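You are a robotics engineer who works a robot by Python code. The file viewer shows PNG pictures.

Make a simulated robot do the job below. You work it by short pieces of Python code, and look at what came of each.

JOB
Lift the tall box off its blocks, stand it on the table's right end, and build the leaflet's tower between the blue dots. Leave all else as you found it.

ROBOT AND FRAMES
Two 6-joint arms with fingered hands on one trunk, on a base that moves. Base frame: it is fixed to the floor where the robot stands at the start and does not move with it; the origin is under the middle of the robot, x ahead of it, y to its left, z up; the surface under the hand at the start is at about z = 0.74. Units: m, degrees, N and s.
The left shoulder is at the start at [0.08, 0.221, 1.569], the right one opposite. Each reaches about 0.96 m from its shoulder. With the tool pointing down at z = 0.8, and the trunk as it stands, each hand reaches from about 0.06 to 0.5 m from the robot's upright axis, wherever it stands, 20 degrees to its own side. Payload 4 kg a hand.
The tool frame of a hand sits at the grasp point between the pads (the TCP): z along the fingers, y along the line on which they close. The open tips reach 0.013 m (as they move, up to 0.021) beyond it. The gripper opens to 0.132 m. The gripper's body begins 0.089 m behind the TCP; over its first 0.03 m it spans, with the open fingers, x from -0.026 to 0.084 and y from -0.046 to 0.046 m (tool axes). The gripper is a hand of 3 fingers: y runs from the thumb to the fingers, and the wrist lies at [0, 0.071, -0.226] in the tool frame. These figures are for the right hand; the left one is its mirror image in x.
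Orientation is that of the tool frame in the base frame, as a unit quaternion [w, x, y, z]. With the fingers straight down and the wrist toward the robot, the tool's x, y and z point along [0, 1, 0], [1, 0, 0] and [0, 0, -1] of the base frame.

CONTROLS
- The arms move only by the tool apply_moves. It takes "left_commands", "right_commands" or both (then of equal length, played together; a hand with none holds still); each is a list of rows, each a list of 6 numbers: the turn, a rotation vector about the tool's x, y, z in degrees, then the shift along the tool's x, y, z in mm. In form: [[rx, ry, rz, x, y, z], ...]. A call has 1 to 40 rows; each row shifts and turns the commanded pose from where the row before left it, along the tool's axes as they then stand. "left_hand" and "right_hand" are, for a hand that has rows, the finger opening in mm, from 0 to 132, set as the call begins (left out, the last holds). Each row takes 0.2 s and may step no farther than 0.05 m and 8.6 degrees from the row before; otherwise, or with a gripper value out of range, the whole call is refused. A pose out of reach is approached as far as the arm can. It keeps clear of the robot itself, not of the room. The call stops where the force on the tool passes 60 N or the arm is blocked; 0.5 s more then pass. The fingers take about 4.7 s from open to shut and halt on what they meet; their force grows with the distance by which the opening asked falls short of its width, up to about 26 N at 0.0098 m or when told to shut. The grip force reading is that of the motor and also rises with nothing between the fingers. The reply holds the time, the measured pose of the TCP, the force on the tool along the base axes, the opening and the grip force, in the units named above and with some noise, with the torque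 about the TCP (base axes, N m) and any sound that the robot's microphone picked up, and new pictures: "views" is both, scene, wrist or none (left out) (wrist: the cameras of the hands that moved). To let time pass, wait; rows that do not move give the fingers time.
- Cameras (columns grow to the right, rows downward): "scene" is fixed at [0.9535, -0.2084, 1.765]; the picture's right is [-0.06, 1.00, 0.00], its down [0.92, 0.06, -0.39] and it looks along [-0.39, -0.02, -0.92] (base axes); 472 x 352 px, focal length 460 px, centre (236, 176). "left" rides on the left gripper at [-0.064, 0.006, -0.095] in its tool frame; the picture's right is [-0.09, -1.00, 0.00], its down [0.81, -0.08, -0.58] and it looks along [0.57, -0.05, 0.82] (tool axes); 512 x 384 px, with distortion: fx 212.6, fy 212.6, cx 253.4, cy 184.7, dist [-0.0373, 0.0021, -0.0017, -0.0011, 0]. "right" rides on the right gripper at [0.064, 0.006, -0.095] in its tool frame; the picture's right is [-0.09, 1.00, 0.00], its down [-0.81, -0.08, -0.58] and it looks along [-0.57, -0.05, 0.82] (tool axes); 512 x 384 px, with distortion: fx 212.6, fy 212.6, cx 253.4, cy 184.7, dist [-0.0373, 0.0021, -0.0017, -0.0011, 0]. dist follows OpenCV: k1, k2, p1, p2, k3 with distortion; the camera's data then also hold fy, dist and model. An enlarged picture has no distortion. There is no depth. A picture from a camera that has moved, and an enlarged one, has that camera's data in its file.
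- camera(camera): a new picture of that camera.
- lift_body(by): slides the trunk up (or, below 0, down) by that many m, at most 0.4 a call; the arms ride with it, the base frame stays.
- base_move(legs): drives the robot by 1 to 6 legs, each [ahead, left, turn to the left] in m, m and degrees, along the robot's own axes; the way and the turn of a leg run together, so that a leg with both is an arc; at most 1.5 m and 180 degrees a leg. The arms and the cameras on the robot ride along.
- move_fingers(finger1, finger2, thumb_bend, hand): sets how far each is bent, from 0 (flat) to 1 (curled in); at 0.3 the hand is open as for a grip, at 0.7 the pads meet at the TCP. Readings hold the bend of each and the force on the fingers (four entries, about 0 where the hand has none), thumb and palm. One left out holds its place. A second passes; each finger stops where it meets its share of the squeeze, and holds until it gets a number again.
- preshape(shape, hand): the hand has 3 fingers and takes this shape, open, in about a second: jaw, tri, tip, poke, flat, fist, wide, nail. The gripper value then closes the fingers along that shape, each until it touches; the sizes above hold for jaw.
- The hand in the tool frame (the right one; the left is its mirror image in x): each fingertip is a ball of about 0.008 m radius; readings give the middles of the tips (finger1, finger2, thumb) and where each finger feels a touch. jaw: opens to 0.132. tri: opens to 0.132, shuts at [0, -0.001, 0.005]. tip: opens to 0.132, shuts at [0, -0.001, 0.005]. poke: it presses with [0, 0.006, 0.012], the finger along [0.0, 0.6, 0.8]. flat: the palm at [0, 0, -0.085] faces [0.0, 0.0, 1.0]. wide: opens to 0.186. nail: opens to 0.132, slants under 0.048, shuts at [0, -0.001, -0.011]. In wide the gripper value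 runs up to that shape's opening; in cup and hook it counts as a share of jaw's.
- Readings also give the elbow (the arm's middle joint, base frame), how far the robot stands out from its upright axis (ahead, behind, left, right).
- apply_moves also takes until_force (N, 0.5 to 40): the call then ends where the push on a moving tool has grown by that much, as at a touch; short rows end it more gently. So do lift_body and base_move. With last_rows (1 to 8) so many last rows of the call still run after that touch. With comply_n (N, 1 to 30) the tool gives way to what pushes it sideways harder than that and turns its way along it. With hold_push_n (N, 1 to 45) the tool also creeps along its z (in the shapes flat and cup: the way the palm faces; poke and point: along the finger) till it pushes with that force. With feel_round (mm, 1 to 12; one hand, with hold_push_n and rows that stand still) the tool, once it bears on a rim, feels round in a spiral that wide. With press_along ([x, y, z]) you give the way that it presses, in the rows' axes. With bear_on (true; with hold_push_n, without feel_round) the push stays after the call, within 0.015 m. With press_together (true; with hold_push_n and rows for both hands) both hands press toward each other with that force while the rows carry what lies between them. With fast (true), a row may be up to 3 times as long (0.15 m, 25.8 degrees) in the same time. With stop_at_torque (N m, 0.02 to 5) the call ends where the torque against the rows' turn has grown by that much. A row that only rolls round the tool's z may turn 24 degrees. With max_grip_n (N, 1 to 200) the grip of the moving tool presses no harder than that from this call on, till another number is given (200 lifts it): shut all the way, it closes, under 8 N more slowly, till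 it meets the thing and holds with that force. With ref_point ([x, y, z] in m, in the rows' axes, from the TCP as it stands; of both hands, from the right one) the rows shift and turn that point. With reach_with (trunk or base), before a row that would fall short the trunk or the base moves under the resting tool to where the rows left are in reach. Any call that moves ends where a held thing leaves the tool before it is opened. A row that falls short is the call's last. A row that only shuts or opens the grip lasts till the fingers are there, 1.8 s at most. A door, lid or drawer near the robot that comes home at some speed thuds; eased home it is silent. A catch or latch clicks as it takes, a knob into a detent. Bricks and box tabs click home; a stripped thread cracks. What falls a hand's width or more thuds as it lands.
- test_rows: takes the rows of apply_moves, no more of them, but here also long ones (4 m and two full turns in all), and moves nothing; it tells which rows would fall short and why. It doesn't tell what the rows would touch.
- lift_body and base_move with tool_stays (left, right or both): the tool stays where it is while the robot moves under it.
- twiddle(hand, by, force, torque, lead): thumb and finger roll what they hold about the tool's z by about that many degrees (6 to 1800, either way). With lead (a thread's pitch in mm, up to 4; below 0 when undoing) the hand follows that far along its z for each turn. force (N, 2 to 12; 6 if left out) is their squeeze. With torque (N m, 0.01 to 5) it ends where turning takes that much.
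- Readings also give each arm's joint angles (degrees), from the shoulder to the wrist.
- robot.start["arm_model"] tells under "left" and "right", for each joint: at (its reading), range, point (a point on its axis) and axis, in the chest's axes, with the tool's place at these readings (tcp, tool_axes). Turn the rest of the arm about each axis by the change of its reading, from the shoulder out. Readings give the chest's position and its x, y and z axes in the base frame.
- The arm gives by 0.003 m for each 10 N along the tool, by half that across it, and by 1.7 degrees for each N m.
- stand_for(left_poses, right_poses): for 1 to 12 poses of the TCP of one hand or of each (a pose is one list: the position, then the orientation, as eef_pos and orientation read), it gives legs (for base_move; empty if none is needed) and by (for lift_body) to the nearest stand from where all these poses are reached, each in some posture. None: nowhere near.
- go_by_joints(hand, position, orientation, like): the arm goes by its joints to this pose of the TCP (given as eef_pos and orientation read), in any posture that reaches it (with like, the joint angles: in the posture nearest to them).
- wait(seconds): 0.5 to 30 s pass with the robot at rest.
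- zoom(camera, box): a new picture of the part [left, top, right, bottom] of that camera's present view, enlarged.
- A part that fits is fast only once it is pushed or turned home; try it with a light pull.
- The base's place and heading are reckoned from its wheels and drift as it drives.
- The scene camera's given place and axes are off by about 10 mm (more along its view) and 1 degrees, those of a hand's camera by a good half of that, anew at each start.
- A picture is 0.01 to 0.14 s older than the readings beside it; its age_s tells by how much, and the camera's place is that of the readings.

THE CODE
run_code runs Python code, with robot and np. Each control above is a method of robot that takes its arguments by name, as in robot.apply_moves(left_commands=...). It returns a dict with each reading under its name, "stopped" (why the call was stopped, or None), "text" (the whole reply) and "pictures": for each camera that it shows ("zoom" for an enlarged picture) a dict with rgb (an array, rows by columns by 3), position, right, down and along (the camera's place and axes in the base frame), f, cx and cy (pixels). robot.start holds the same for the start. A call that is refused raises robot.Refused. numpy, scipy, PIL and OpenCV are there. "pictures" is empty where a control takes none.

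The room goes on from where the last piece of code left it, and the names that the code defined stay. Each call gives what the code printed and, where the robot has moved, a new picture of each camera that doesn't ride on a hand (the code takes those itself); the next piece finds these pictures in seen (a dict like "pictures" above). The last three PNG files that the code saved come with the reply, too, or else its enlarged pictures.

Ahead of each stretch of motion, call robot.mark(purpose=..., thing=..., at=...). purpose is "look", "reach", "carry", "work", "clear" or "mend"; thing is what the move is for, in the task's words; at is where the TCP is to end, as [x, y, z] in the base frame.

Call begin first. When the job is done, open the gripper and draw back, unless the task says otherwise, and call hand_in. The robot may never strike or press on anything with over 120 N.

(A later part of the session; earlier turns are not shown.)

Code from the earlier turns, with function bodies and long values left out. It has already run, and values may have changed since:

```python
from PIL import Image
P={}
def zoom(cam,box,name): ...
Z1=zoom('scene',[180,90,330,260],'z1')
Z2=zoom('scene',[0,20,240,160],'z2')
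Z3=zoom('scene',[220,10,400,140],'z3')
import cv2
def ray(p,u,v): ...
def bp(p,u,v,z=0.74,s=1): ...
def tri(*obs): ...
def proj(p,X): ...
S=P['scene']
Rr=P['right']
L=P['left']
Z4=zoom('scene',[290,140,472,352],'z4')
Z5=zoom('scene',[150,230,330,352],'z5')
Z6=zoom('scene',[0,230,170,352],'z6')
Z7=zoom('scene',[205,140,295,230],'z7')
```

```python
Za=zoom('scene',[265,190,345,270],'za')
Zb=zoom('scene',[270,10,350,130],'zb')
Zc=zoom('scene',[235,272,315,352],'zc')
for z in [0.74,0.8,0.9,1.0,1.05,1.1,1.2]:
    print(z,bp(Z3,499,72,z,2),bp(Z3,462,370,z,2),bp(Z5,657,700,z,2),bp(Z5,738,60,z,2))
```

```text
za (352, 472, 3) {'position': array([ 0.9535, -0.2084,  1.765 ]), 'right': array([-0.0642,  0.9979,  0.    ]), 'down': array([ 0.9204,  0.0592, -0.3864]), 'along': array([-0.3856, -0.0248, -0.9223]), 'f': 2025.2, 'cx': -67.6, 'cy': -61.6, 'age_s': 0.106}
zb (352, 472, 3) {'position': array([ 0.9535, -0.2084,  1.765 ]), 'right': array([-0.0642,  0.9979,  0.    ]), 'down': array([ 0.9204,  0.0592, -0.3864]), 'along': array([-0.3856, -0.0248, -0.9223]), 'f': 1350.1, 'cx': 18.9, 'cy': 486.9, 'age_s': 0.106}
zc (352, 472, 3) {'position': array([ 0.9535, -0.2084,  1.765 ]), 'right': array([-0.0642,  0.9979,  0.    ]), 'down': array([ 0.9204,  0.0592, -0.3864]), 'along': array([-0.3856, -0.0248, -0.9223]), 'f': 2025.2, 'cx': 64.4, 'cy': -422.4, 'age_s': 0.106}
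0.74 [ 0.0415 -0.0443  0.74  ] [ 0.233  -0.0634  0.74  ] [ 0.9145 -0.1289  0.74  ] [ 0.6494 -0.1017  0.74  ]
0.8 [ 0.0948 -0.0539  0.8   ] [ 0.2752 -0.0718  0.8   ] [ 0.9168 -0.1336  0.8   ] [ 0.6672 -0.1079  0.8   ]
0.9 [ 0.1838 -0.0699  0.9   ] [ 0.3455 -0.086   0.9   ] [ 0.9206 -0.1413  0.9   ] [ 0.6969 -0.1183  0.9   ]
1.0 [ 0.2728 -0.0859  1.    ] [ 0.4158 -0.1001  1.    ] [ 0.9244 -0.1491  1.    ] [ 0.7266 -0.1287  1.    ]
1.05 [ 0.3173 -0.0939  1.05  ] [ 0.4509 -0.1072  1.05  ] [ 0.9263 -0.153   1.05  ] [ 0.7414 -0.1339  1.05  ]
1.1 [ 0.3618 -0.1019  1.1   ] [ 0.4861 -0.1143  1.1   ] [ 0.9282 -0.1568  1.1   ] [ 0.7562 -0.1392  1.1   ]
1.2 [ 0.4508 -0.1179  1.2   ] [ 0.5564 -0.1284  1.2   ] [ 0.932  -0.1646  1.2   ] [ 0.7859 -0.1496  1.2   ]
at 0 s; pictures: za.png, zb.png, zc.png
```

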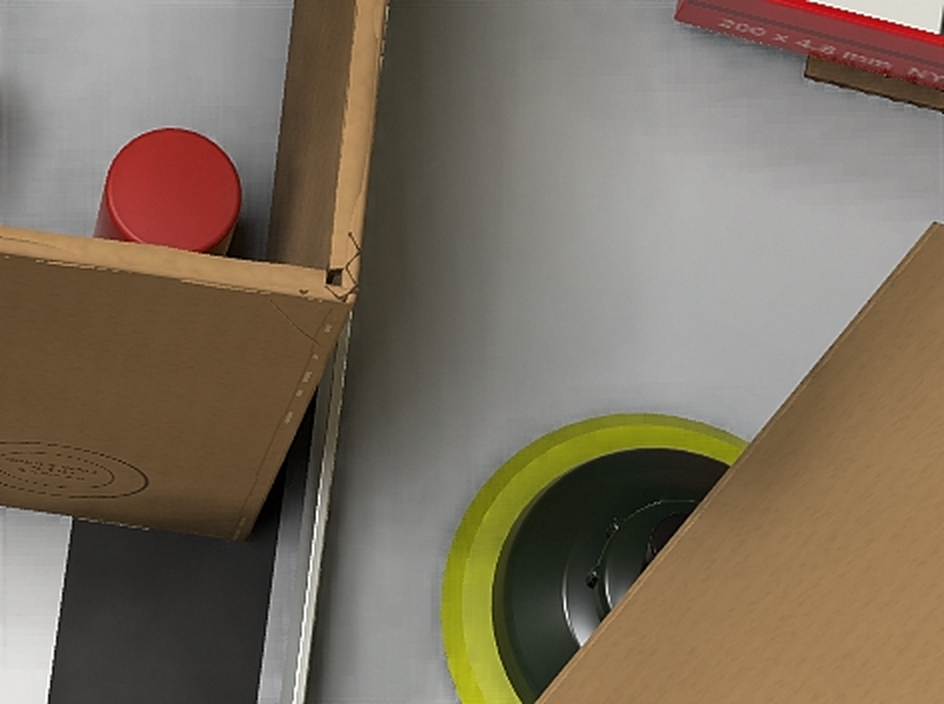

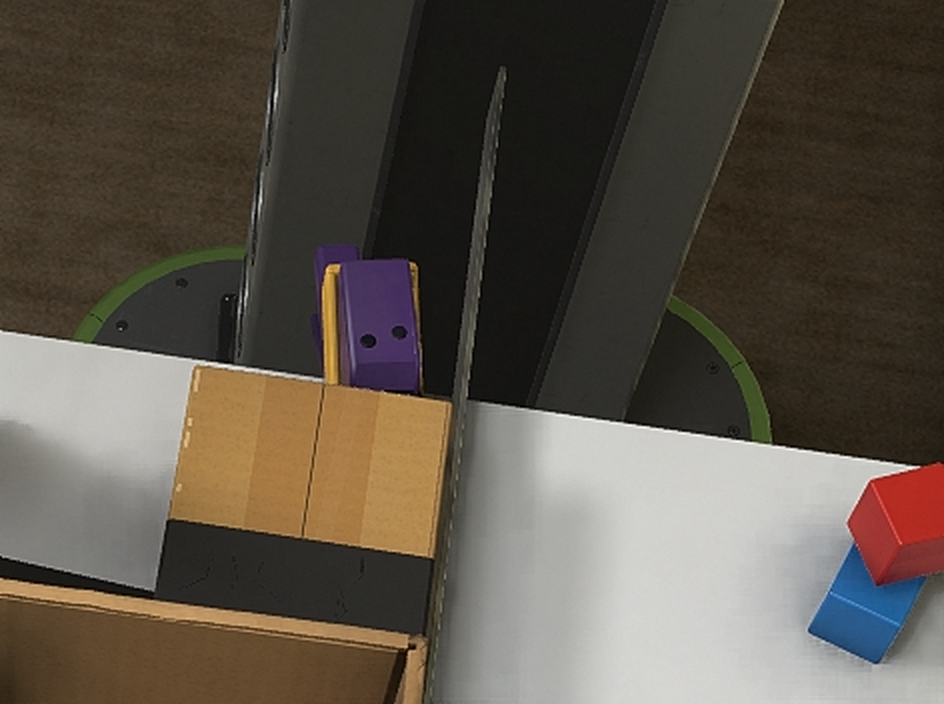

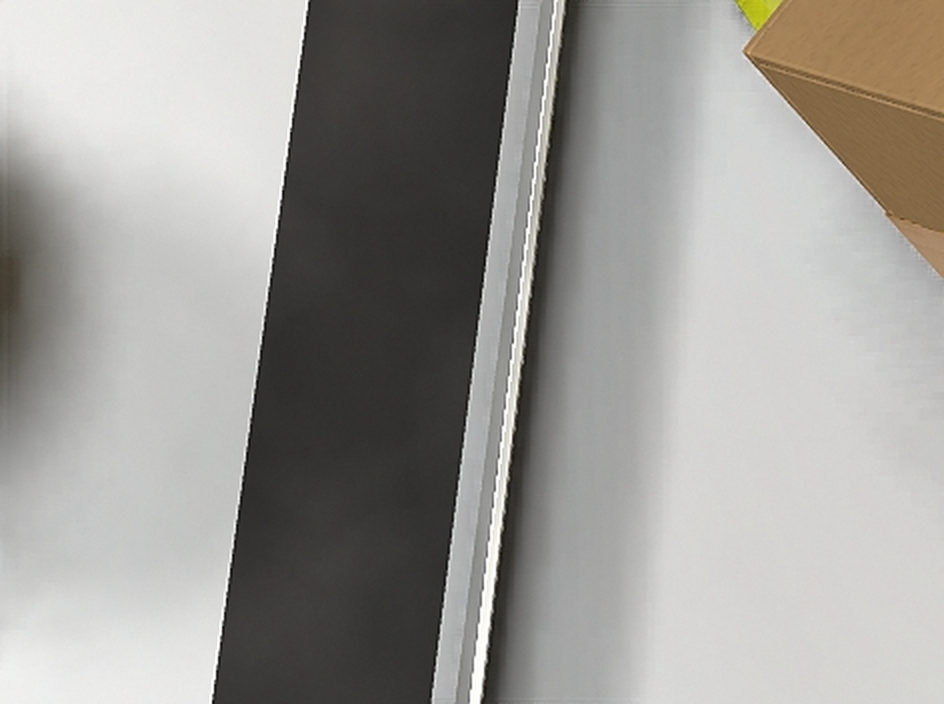

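```python
from scipy.spatial.transform import Rotation as Rot, Slerp
from scipy.optimize import least_squares
def q2R(q): return Rot.from_quat([q[1],q[2],q[3],q[0]]).as_matrix()
def R2q(R):
    q=Rot.from_matrix(R).as_quat(); return [float(q[3]),float(q[0]),float(q[1]),float(q[2])]
R0=np.array([[0,1,0],[1,0,0],[0,0,-1.]]).T
def Rz(a): return Rot.from_euler('z',a,degrees=True).as_matrix()
def Rx(a): return Rot.from_euler('x',a,degrees=True).as_matrix()
def Ry(a): return Rot.from_euler('y',a,degrees=True).as_matrix()
st=robot.start
Tp=np.array(st['right_eef_pos']);TR=q2R(st['right_orientation'])
def tool_pt(p,u,v,x,Tp=Tp,TR=TR):
    o,d=ray(p,u,v);o=TR.T@(o-Tp);d=TR.T@d
    return o+d*(x-o[0])/d[0]
for n,(u,v,x) in dict(PIP=(1262,628,0.024),DIP=(1198,483,0.022),tip=(1143,462,0.012),tPIP=(288,752,0.012),tDIP=(372,610,0.010),ttip=(388,572,0)).items():
    print(n,tool_pt(Rr,u/3,v/3,x))
print(proj(Rr,Tp+np.array(st['right_fingertips'])@TR.T)*3)
AM=st['arm_model']
def fk(hand,q):
    m=AM[hand];R=np.eye(3);t=np.zeros(3);pts=[]
    for i in range(7):
        a=np.array(m['axis'][i]);p=np.array(m['point'][i])
        pts.append(R@p+t)
        if np.linalg.norm(a)<.5: continue
        Ri=Rot.from_rotvec(a/np.linalg.norm(a)*np.radians(q[i]-m['at'][i])).as_matrix()
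        t=t+R@(p-Ri@p);R=R@Ri
    return R@np.array(m['tcp'])+t,R@np.array(m['tool_axes']).T,np.array(pts)
def ik(hand,pos,R,q0,chest=None,cR=None):
    chest=np.array(st['chest position']) if chest is None else np.array(chest)
    cR=np.array(st['chest axes']).T if cR is None else cR
    pl=cR.T@(np.array(pos)-chest);Rl=cR.T@R
    idx=[0,1,3,4,5,6];rg=np.array(AM[hand]['range'])[idx]
    def f(x):
        q=np.zeros(7);q[idx]=x;p,Rm,_=fk(hand,q)
        return np.r_[(p-pl),0.2*Rot.from_matrix(Rm@Rl.T).as_rotvec()]*100
    x0=np.clip(np.array(q0,float)[idx],rg[:,0]+.01,rg[:,1]-.01)
    s=least_squares(f,x0,bounds=(rg[:,0],rg[:,1]),max_nfev=60)
    q=np.zeros(7);q[idx]=s.x
    return q,np.linalg.norm(s.fun)/100,(fk(hand,q)[2]@cR.T+chest)
q0=st['right_joint angles']
for yaw in [85,-95]:
  for pos in [(0.578,-0.28,0.92),(0.578,-0.28,1.05),(0.58,-0.6,1.05),(0.5,-0.8,1.05),(0.5,-1.0,0.92),(0.3,-1.0,0.92)]:
    q,e,pts=ik('right',pos,Rz(yaw)@R0,q0);print(yaw,pos,q.round(0),round(e,4),pts[3],pts[5])
```

```text
PIP [ 0.024   0.0442 -0.0562]
DIP [ 0.022   0.0546 -0.0287]
tip [ 0.012   0.0621 -0.0047]
tPIP [ 0.012  -0.0516 -0.0528]
tDIP [ 0.01   -0.0566 -0.0258]
ttip [ 0.     -0.0708 -0.0014]
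[[1185.4545  433.1277]
 [1149.2737  547.2647]
 [ 379.1501  556.8579]]
85 (0.578, -0.28, 0.92) [ -1.  21.   0.  61. -40. -88. -80.] 0.0 [ 0.2511 -0.2169  1.2319] [ 0.5842 -0.2095  1.1455]
85 (0.578, -0.28, 1.05) [  -1.   20.    0.   84.  -41. -105.  -95.] 0.0 [ 0.2434 -0.2171  1.2281] [ 0.5842 -0.2095  1.2755]
85 (0.58, -0.6, 1.05) [  31.   35.    0.   59.  -36.  -77. -114.] 0.0 [ 0.2926 -0.3503  1.2846] [ 0.5862 -0.5295  1.2755]
85 (0.5, -0.8, 1.05) [  50.   60.    0.   12.  -38.  -48. -115.] 0.0028 [ 0.3015 -0.4851  1.4153] [ 0.5033 -0.7266  1.2759]
85 (0.5, -1.0, 0.92) [ 60.  53.   0.  12. -61. -19. -93.] 0.1721 [ 0.2403 -0.5     1.3717] [ 0.3863 -0.755   1.1925]
85 (0.3, -1.0, 0.92) [  73.   51.    0.   12.  -47.  -16. -117.] 0.1116 [ 0.1729 -0.5232  1.3629] [ 0.2574 -0.7994  1.1757]
-95 (0.578, -0.28, 0.92) [ 15.  22.   0.  59.  39. -90.  77.] 0.0 [ 0.2503 -0.2656  1.2345] [ 0.5718 -0.3504  1.1456]
-95 (0.578, -0.28, 1.05) [  15.   21.    0.   83.   41. -107.   92.] 0.0 [ 0.2419 -0.2634  1.2301] [ 0.5718 -0.3504  1.2756]
-95 (0.58, -0.6, 1.05) [ 42.  61.   0.  12.  31. -97.  50.] 0.0051 [ 0.3355 -0.453   1.4163] [ 0.5685 -0.6652  1.2778]
-95 (0.5, -0.8, 1.05) [ 57.  62.   0.  12.  23. -93.  35.] 0.0676 [ 0.2693 -0.5152  1.4278] [ 0.4419 -0.7842  1.2999]
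-95 (0.5, -1.0, 0.92) [ 63.  56.   0.  12.  20. -65.  23.] 0.2242 [ 0.2294 -0.5162  1.3874] [ 0.3654 -0.7859  1.2226]
-95 (0.3, -1.0, 0.92) [ 75.  55.   0.  12.  13. -73.  15.] 0.1755 [ 0.1627 -0.5384  1.3825] [ 0.2379 -0.8285  1.2132]
at 0 s; pictures: none, as the robot has not moved
```

```python
from scipy.interpolate import BSpline
last=dict(robot.start)
LOG=[]   # pictures with the readings beside them
def upd(r):
    for k,v in r.items():
        if k not in('pictures','text'): last[k]=v
    return r
def pose(h): return np.array(last[h+'_eef_pos'],float),q2R(last[h+'_orientation'])
def bez(ctrl,n=400):
    ctrl=np.array(ctrl,float);k=min(3,len(ctrl)-1);m=len(ctrl)
    t=np.r_[np.zeros(k),np.linspace(0,1,m-k+1),np.ones(k)]
    return BSpline(t,ctrl,k)(np.linspace(0,1,n))
def plan(p0,Rs,ctrl,Rk,rs=None,v=0.04,w=7.5,nmin=3):
    """ctrl: control points after p0; Rk: key orientations after Rs; rs: path shares at which Rs and the keys hold"""
    pts=bez([p0]+list(ctrl));s=np.r_[0,np.cumsum(np.linalg.norm(np.diff(pts,axis=0),axis=1))];Lh=s[-1]
    s=s/Lh if Lh>1e-6 else np.linspace(0,1,len(s))
    Rk=[Rs]+list(Rk); rs=np.linspace(0,1,len(Rk)) if rs is None else np.array(rs,float)
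    sl=Slerp(rs,Rot.from_matrix(np.array(Rk)))
    g=np.linspace(0,1,600);Pg=np.stack([np.interp(g,s,pts[:,i]) for i in range(3)],1);Rg=sl(np.clip(g,rs[0],rs[-1]))
    c=np.maximum(np.linalg.norm(np.diff(Pg,axis=0),axis=1)/v,np.degrees((Rg[:-1].inv()*Rg[1:]).magnitude())/w)+1e-9
    c=np.r_[0,np.cumsum(c)];T=c[-1]
    for n in range(nmin,400):
        sp=np.minimum(1,np.minimum(np.arange(1,n+1),np.arange(n,0,-1))/3.0)
        if sp.sum()>=T: break
    u=np.interp(np.cumsum(sp)/sp.sum()*T,c,g)
    return [(np.array([np.interp(x,s,pts[:,i]) for i in range(3)]),sl(np.clip(x,rs[0],rs[-1])).as_matrix()) for x in u]
def torows(p0,Rs,poses):
    rows=[];p,R=p0,Rs
    for pn,Rn in poses:
        rows.append([float(x) for x in np.r_[np.degrees(Rot.from_matrix(R.T@Rn).as_rotvec()),R.T@(pn-p)*1000]]);p,R=pn,Rn
    return rows
def show(r,h='right'):
    print('t',r.get('t'),'stopped',r.get('stopped'))
    for k in ['eef_pos','orientation','contact_force','wrist_torque','opening','grasp_force','finger forces','fingertips','joint angles','elbow']:
        print(' ',k,r.get(h+'_'+k))
    print('  chest',r.get('chest position'),'base',r.get('robot x, y, heading'))
    for k in r:
        if k not in robot.start: print('  +',k,r[k])
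def go(h,ctrl,Rk=None,rs=None,v=0.04,w=7.5,hand=None,nmin=3,**kw):
    p0,Rs=pose(h);poses=plan(p0,Rs,ctrl,Rk if Rk is not None else [Rs],rs,v,w,nmin);rows=torows(p0,Rs,poses)
    for i in range(0,len(rows),40):
        a={h+'_commands':rows[i:i+40]}
        if hand is not None and i==0:a[h+'_hand']=hand
        r=upd(robot.apply_moves(**a,**kw))
        if r['stopped']:break
    print(len(rows),'rows');show(r,h);return r
def snap(cam,name,box=None,s=None):
    r=robot.camera(camera=cam) if box is None else robot.zoom(camera=cam,box=box)
    p=r['pictures'][cam if box is None else 'zoom']
    p['cam']=cam;p['state']=dict(last);p['name']=name
    im=Image.fromarray(p['rgb']);s=s or (3 if box is None else 2);p['s']=s
    im.resize((im.width*s,im.height*s),Image.LANCZOS).save(name+'.png');PIC[name]=p;return p
PIC={}
for n,p,c in [('S0',S,'scene'),('R0',Rr,'right'),('L0',L,'left')]:
    p['cam']=c;p['state']=dict(last);p['s']=3;p['name']=n;PIC[n]=p
for n,p in dict(Z1=Z1,Z2=Z2,Z3=Z3,Z4=Z4,Z5=Z5,Z6=Z6,Z7=Z7).items():
    p['cam']='scene';p['state']=dict(last);p['name']=n;PIC[n]=p
# still pictures from the start pose, kept for calibration
snap('right','R0_arch',[220,90,320,165]);snap('right','R0_dotA',[392,64,477,128]);snap('right','R0_dotB',[130,225,215,289]);snap('right','R0_dotC',[296,248,381,312])
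print('big box',tri((L,745/3,122/3),(Z4,563/2,251/2)),tri((L,863/3,285/3),(Z4,641/2,181/2)),tri((L,478/3,472/3),(Z4,745/2,258/2)))
Rb=Rz(85)@R0
robot.mark(purpose='reach',thing='tall box',at=[0.578,-0.277,0.92])
r=go('right',[(0.551,-0.401,1.02),(0.565,-0.33,1.04),(0.578,-0.277,1.02)],[Rb],hand=70)
snap('right','R1');snap('scene','S1')
```

```text
big box (array([0.6282, 0.0454, 0.7919]), [0.0074, 0.0074]) (array([0.5752, 0.0987, 0.7962]), [0.0066, 0.0066]) (array([0.6784, 0.1021, 0.9682]), [0.0087, 0.0087])
14 rows
t 1.1 stopped None
  eef_pos [0.5513, -0.4014, 0.9427]
  orientation [-0.002, 0.7, 0.714, -0.001]
  contact_force [-0.1, -0.1, 1.0]
  wrist_torque [-0.02, 0.01, -0.01]
  opening 0.0765
  grasp_force 5.6
  finger forces [0.0, 0.0, 0.0, 0.0, 0.1, 0.0]
  fingertips [[0.0113, 0.0457, 0.0045], [-0.012, 0.0462, 0.0051], [-0.0004, -0.0477, 0.0032]]
  joint angles [18.3, 33.8, 0.0, 44.1, -13.6, -115.6, -21.0]
  elbow [0.3071, -0.2971, 1.2796]
  chest [0.0059, -0.0012, 1.5677] base [0.0002, -0.0002, -0.0]
  + right hand out of reach, approached as far as the arm can row 1 (row 1: joint 5 at its end (1 is at the shoulder); short by 0.005 m and 1.0 degrees)
  + right joints allow a turn about the tool's z of [0.0, -150.0]
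at 1 s; pictures: scene, R0_dotC.png, R1.png, S1.png
```

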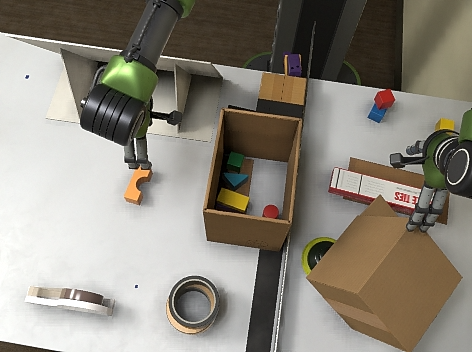

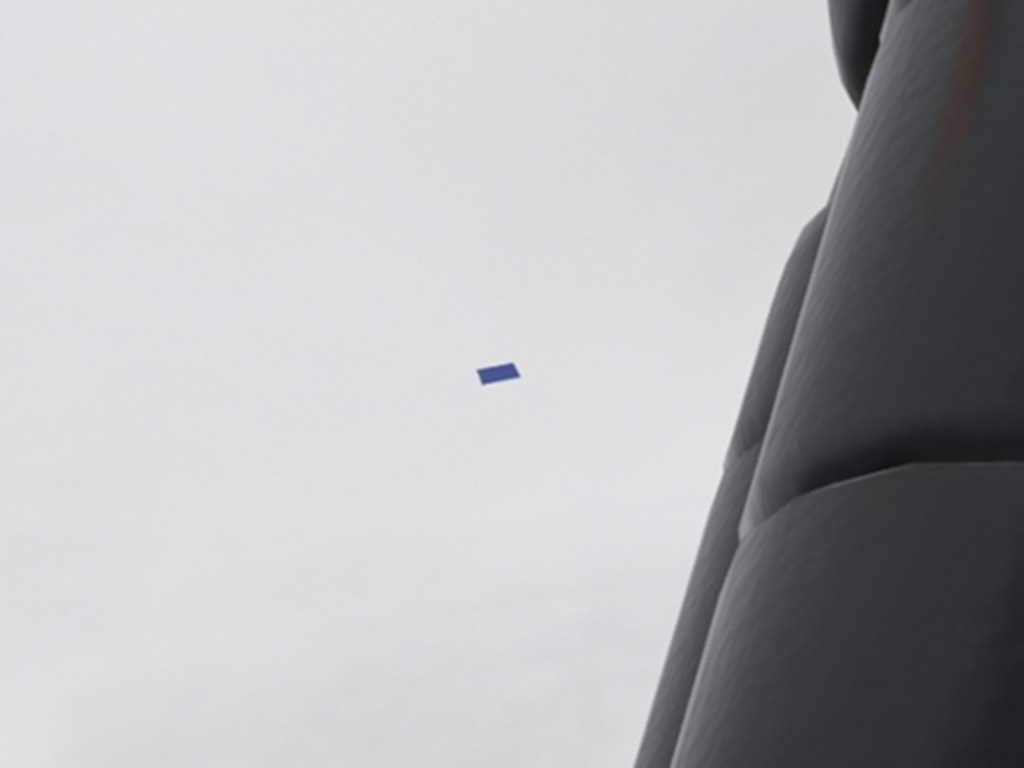

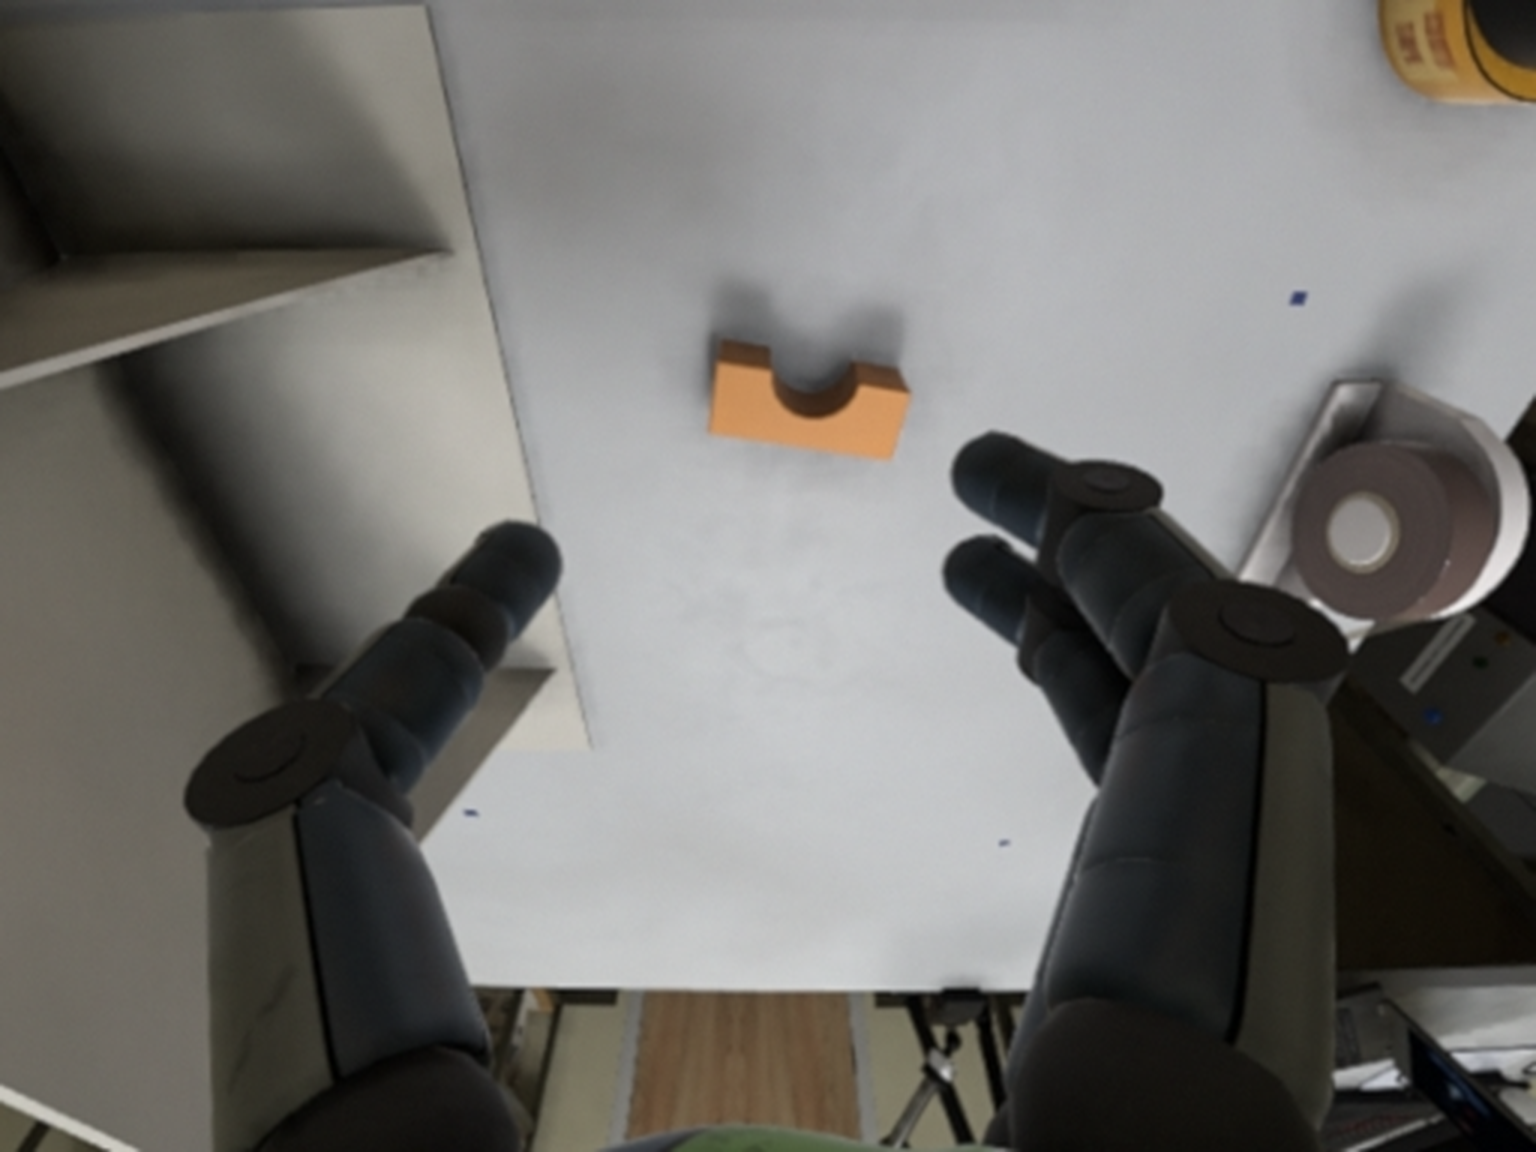

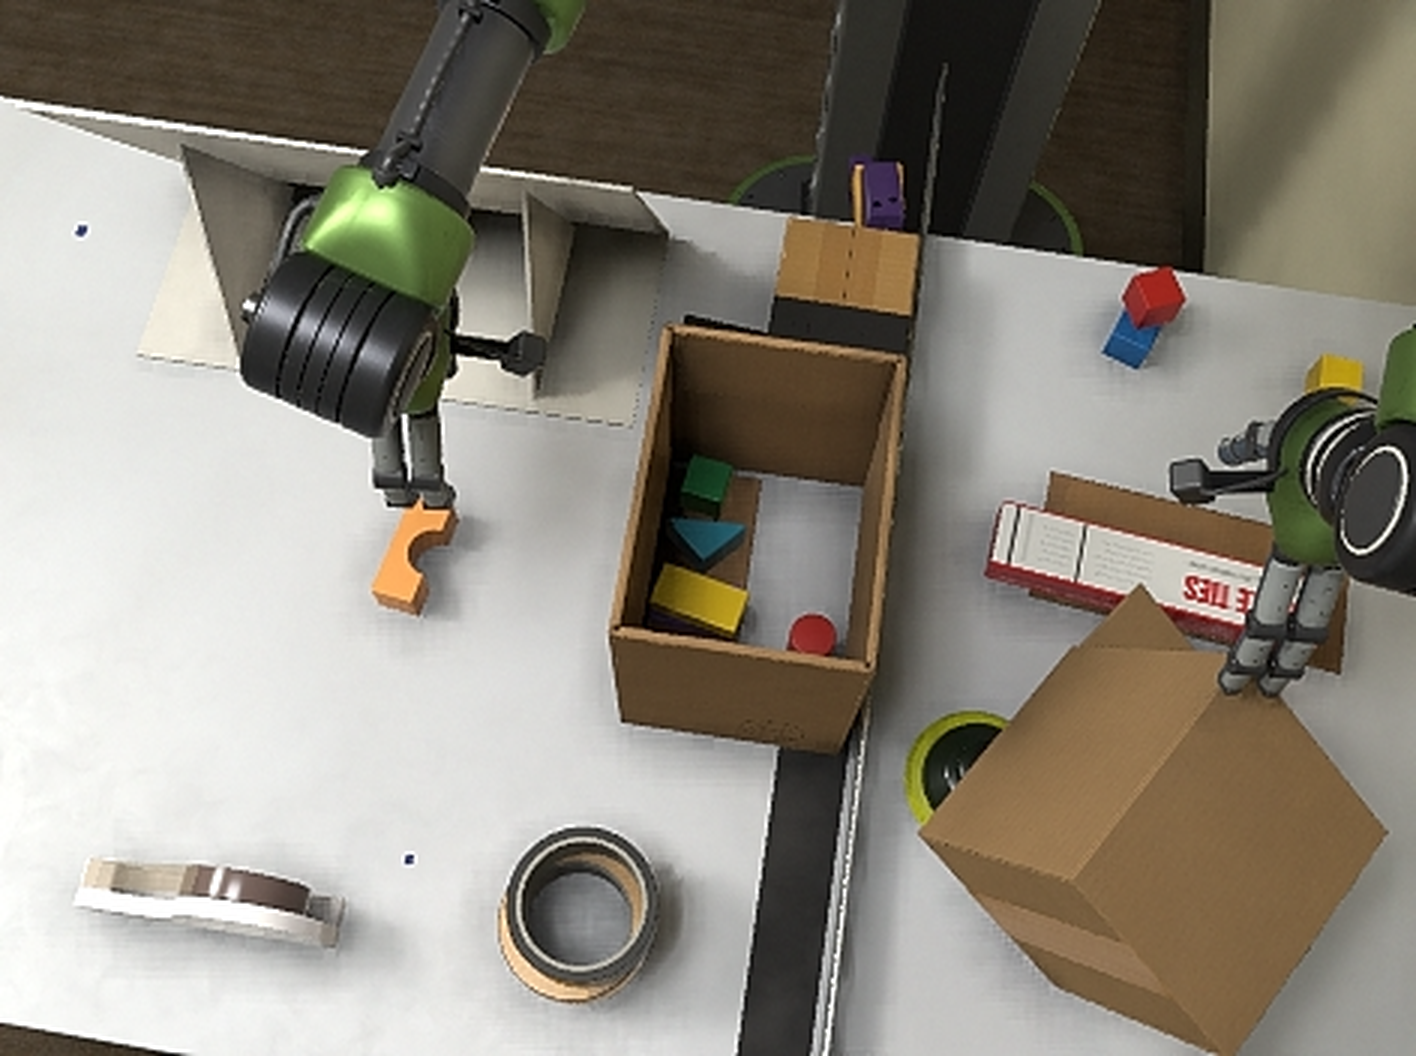

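```python
def chestpose(): return np.array(last['chest position']),np.array(last['chest axes']).T
def sim(h,poses,q=None,chest=None,verbose=True):
    c,cR=chestpose();c=c if chest is None else chest
    q=last[h+'_joint angles'] if q is None else q;out=[]
    for i,(p,R) in enumerate(poses):
        q,e,pts=ik(h,p,R,q,c,cR);out.append((q,e,pts))
        if verbose: print(i+1,p.round(3),q.round(0),round(e,4))
    return out
def test(h,rows):
    r=robot.test_rows(**{h+'_commands':rows});return r
p0,Rs=pose('right')
poses=plan(p0,Rs,[(0.553,-0.40,1.01),(0.565,-0.33,1.03),(0.578,-0.277,1.015)],[Rz(30)@R0,Rz(75)@R0,Rb],[0,0.03,0.45,1])
sim('right',poses)
r=test('right',torows(p0,Rs,poses));print(r)
```

```text
1 [ 0.551 -0.401  0.943] [  18.   35.    0.   42.  -15. -115.  -23.] 0.0
2 [ 0.551 -0.401  0.944] [  17.   34.    0.   44.  -18. -114.  -28.] 0.0
3 [ 0.551 -0.401  0.945] [  17.   33.    0.   46.  -22. -113.  -34.] 0.0
4 [ 0.551 -0.401  0.946] [  16.   31.    0.   49.  -25. -112.  -41.] 0.0
5 [ 0.551 -0.401  0.948] [  15.   30.    0.   52.  -29. -110.  -48.] 0.0
6 [ 0.552 -0.4    0.958] [  15.   28.    0.   56.  -32. -109.  -55.] 0.0
7 [ 0.553 -0.397  0.968] [  14.   26.    0.   61.  -35. -108.  -62.] 0.0
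8 [ 0.554 -0.392  0.979] [  13.   24.    0.   66.  -37. -107.  -69.] 0.0
9 [ 0.555 -0.386  0.988] [  12.   23.    0.   70.  -38. -105.  -75.] 0.0
10 [ 0.556 -0.379  0.996] [  11.   21.    0.   73.  -40. -103.  -81.] 0.0
11 [ 0.558 -0.37   1.003] [   9.   20.    0.   77.  -40. -101.  -87.] 0.0
12 [ 0.562 -0.349  1.014] [   7.   19.    0.   80.  -41. -101.  -91.] 0.0
13 [ 0.57  -0.313  1.02 ] [   3.   19.    0.   81.  -41. -101.  -91.] 0.0
14 [ 0.575 -0.289  1.018] [  -0.   19.    0.   80.  -41. -101.  -91.] 0.0
15 [ 0.578 -0.277  1.015] [  -2.   19.    0.   79.  -41. -101.  -91.] 0.0
{'stopped': None, 'text': 'every row is in reach\nright fingertips at the last pose, as now bent (base frame): [[0.569, -0.232, 1.01], [0.593, -0.234, 1.01], [0.573, -0.317, 1.011]]', 'every row is in reach': '', 'right fingertips at the last pose, as now bent (base frame)': [[0.569, -0.232, 1.01], [0.593, -0.234, 1.01], [0.573, -0.317, 1.011]], 'pictures': {}}
at 1 s; pictures: scene
```

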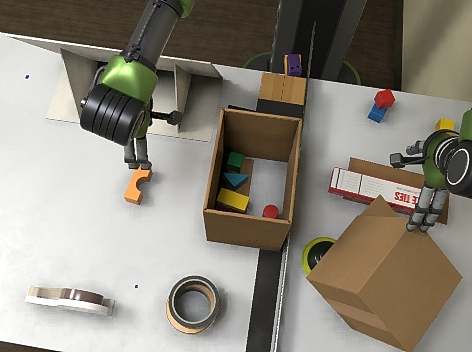

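```python
def run(h,poses,hand=None,check=True,tail=0,**kw):
    p0,Rs=pose(h);rows=torows(p0,Rs,poses)+[[0.]*6]*tail
    assert len(rows)<=40,len(rows)
    if check:
        t=test(h,rows)
        if 'every row is in reach' not in t: print('NOT RUN',t['text']);raise RuntimeError('reach')
    a={h+'_commands':rows}
    if hand is not None:a[h+'_hand']=hand
    r=upd(robot.apply_moves(**a,**kw));print(len(rows),'rows');show(r,h);return r
def go(h,ctrl,Rk=None,rs=None,v=0.04,w=7.5,hand=None,nmin=3,**kw):
    p0,Rs=pose(h);return run(h,plan(p0,Rs,ctrl,Rk if Rk is not None else [Rs],rs,v,w,nmin),hand,**kw)
r=run('right',poses)
snap('right','R2');snap('scene','S2')
```

```text
15 rows
t 5.5 stopped None
  eef_pos [0.5768, -0.2771, 1.0146]
  orientation [0.002, 0.046, 0.999, -0.002]
  contact_force [-0.3, 0.2, -0.9]
  wrist_torque [0.01, 0.01, -0.04]
  opening 0.069
  grasp_force 0.1
  finger forces [0.0, 0.0, 0.0, 0.1, 0.0, 0.1]
  fingertips [[0.0119, 0.0431, 0.005], [-0.0123, 0.0424, 0.0049], [0.0, -0.0443, 0.0034]]
  joint angles [-1.9, 18.5, 0.0, 80.7, -40.8, -101.3, -90.2]
  elbow [0.2374, -0.2127, 1.2271]
  chest [0.0043, -0.0011, 1.5685] base [0.0002, -0.0002, -0.0]
  + right joints allow a turn about the tool's z of [20.0, -80.0]
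at 5 s; pictures: scene, R2.png, S2.png
```

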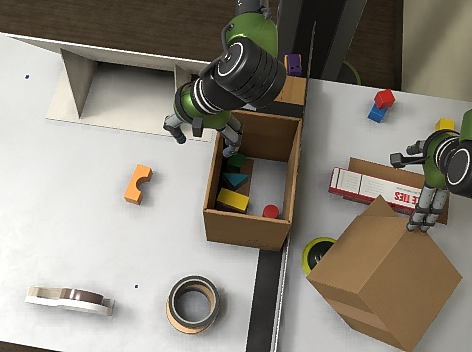

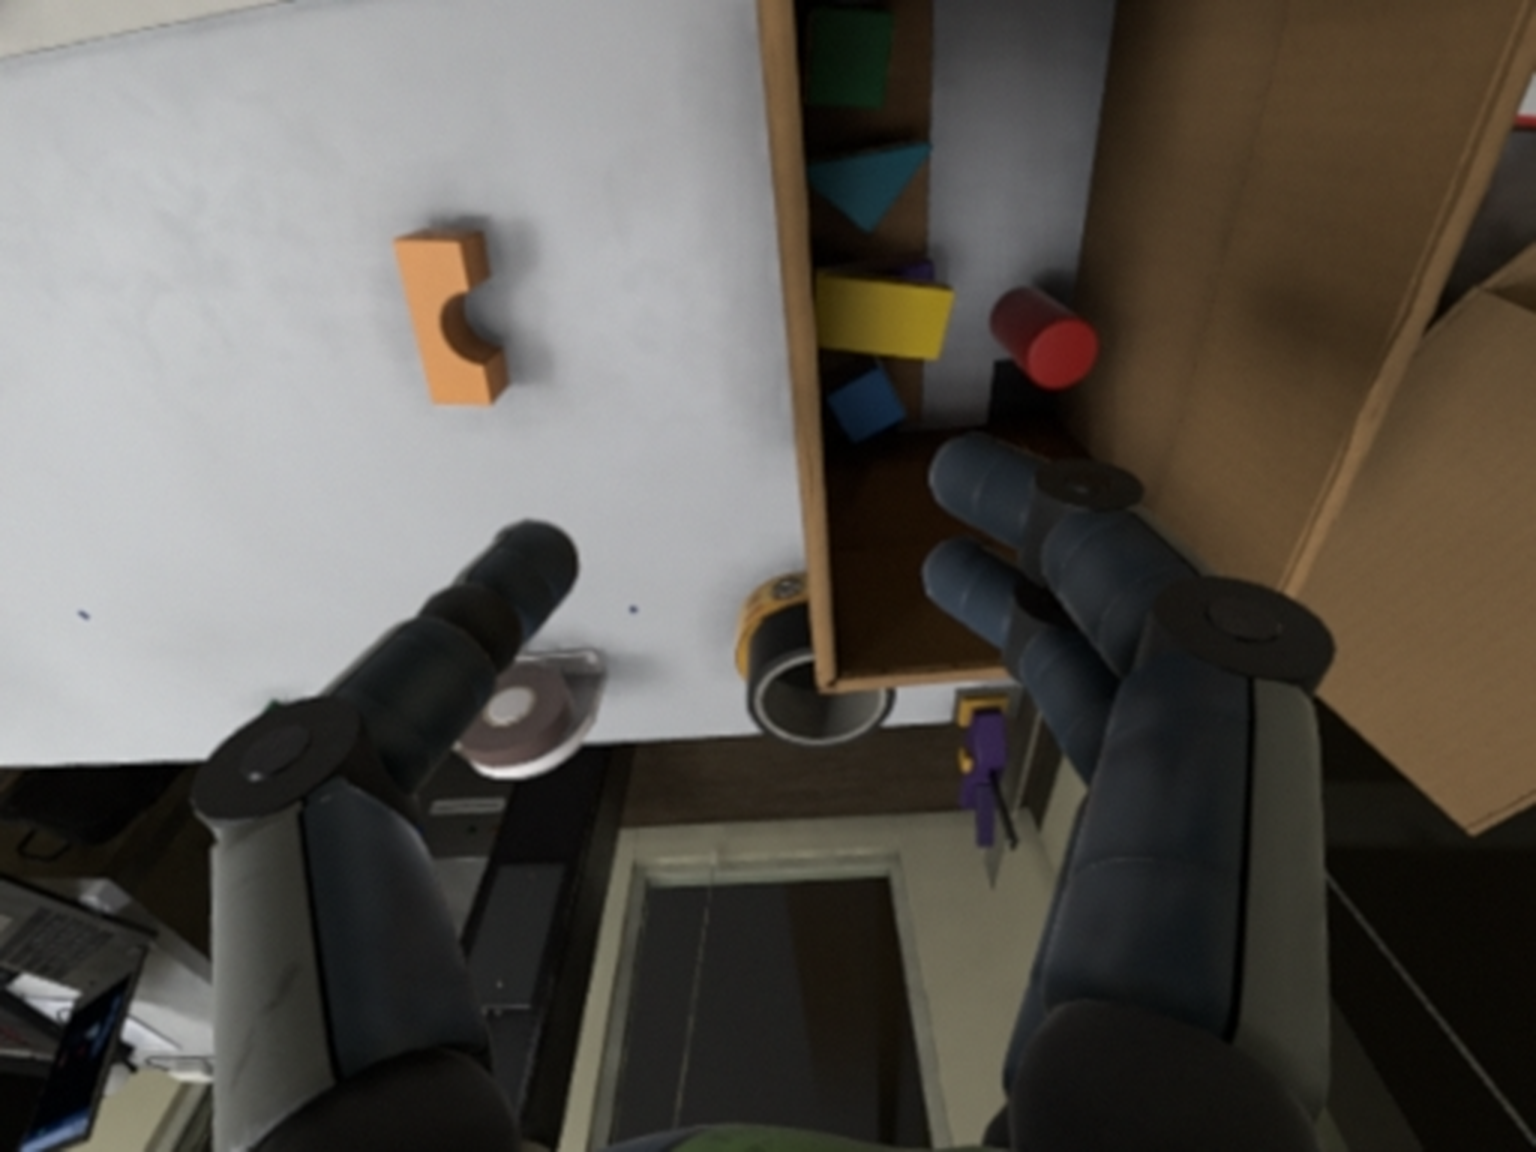

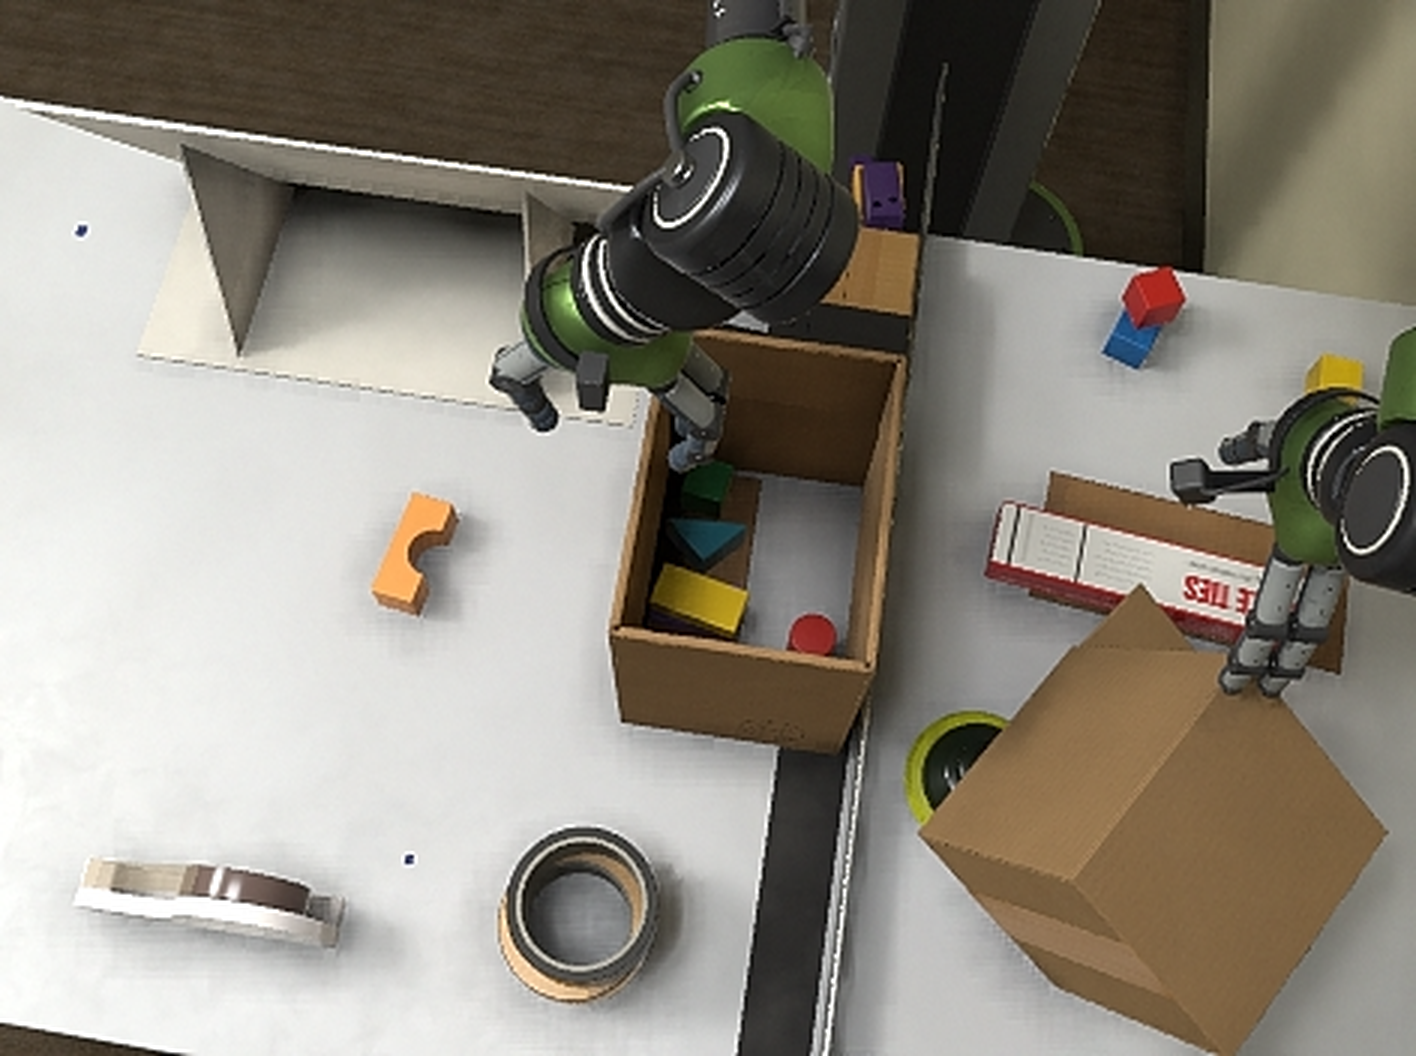

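```python
snap('right','R2_dotA',[168,171,253,235]);snap('right','R2_dotC',[0,173,85,237])
snap('scene','S2_dotA',[97,257,176,316]);snap('scene','S2_dotB',[0,48,79,107])
def blue_dot(p):
    a=p['rgb'].astype(float);m=(a[...,2]-a[...,0]>25)&(a[...,2]-a[...,1]>25)
    n,lab,stt,cen=cv2.connectedComponentsWithStats(m.astype(np.uint8));i=1+np.argmax(stt[1:,4]);return cen[i],stt[i,4]
for n in ['R0_dotA','R0_dotB','R0_dotC','R2_dotA','R2_dotC','S2_dotA','S2_dotB']:
    c,a=blue_dot(PIC[n]);print(n,c,a,bp(PIC[n],*c),PIC[n]['f'],PIC[n]['cx'],PIC[n]['cy'],PIC[n]['along'])
snap('right','R2_arch',[100,65,200,140]);snap('scene','S2_arch',[99,155,178,214])
p=snap('right','R2_in',[230,0,430,150]);Image.fromarray((255*(p['rgb']/255.)**0.55).astype(np.uint8)).resize((1024,768),Image.LANCZOS).save('R2_in.png')
```

```text
R0_dotA [247.3613 195.9762] 714 [ 0.7941 -0.4213  0.74  ] 1139.4 -757.9 686.7 [-0.0543 -0.5707 -0.8193]
R0_dotB [185.3432 278.7195] 303 [ 0.2857 -0.7823  0.74  ] 1229.1 731.6 -234.0 [-0.0543 -0.5707 -0.8193]
R0_dotC [248.62   186.3867] 150 [ 0.7227 -0.8571  0.74  ] 1202.2 -238.0 -360.4 [-0.0543 -0.5707 -0.8193]
R2_dotA [260.2275 191.2986] 211 [ 0.8056 -0.4169  0.74  ] 1266.4 513.3 81.3 [ 0.5683 -0.1091 -0.8156]
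R2_dotC [175.4409 188.6818] 220 [ 0.7344 -0.8573  0.74  ] 1139.4 1433.2 73.5 [ 0.5683 -0.1091 -0.8156]
S2_dotA [234.8769 175.4338] 325 [ 0.8011 -0.4374  0.74  ] 2746.0 829.6 -483.3 [-0.3856 -0.0248 -0.9223]
S2_dotB [162.1005 172.1914] 418 [ 0.2758 -0.8074  0.74  ] 2746.0 1408.0 763.7 [-0.3856 -0.0248 -0.9223]
at 5 s; pictures: R2_arch.png, S2_arch.png, R2_in.png
```

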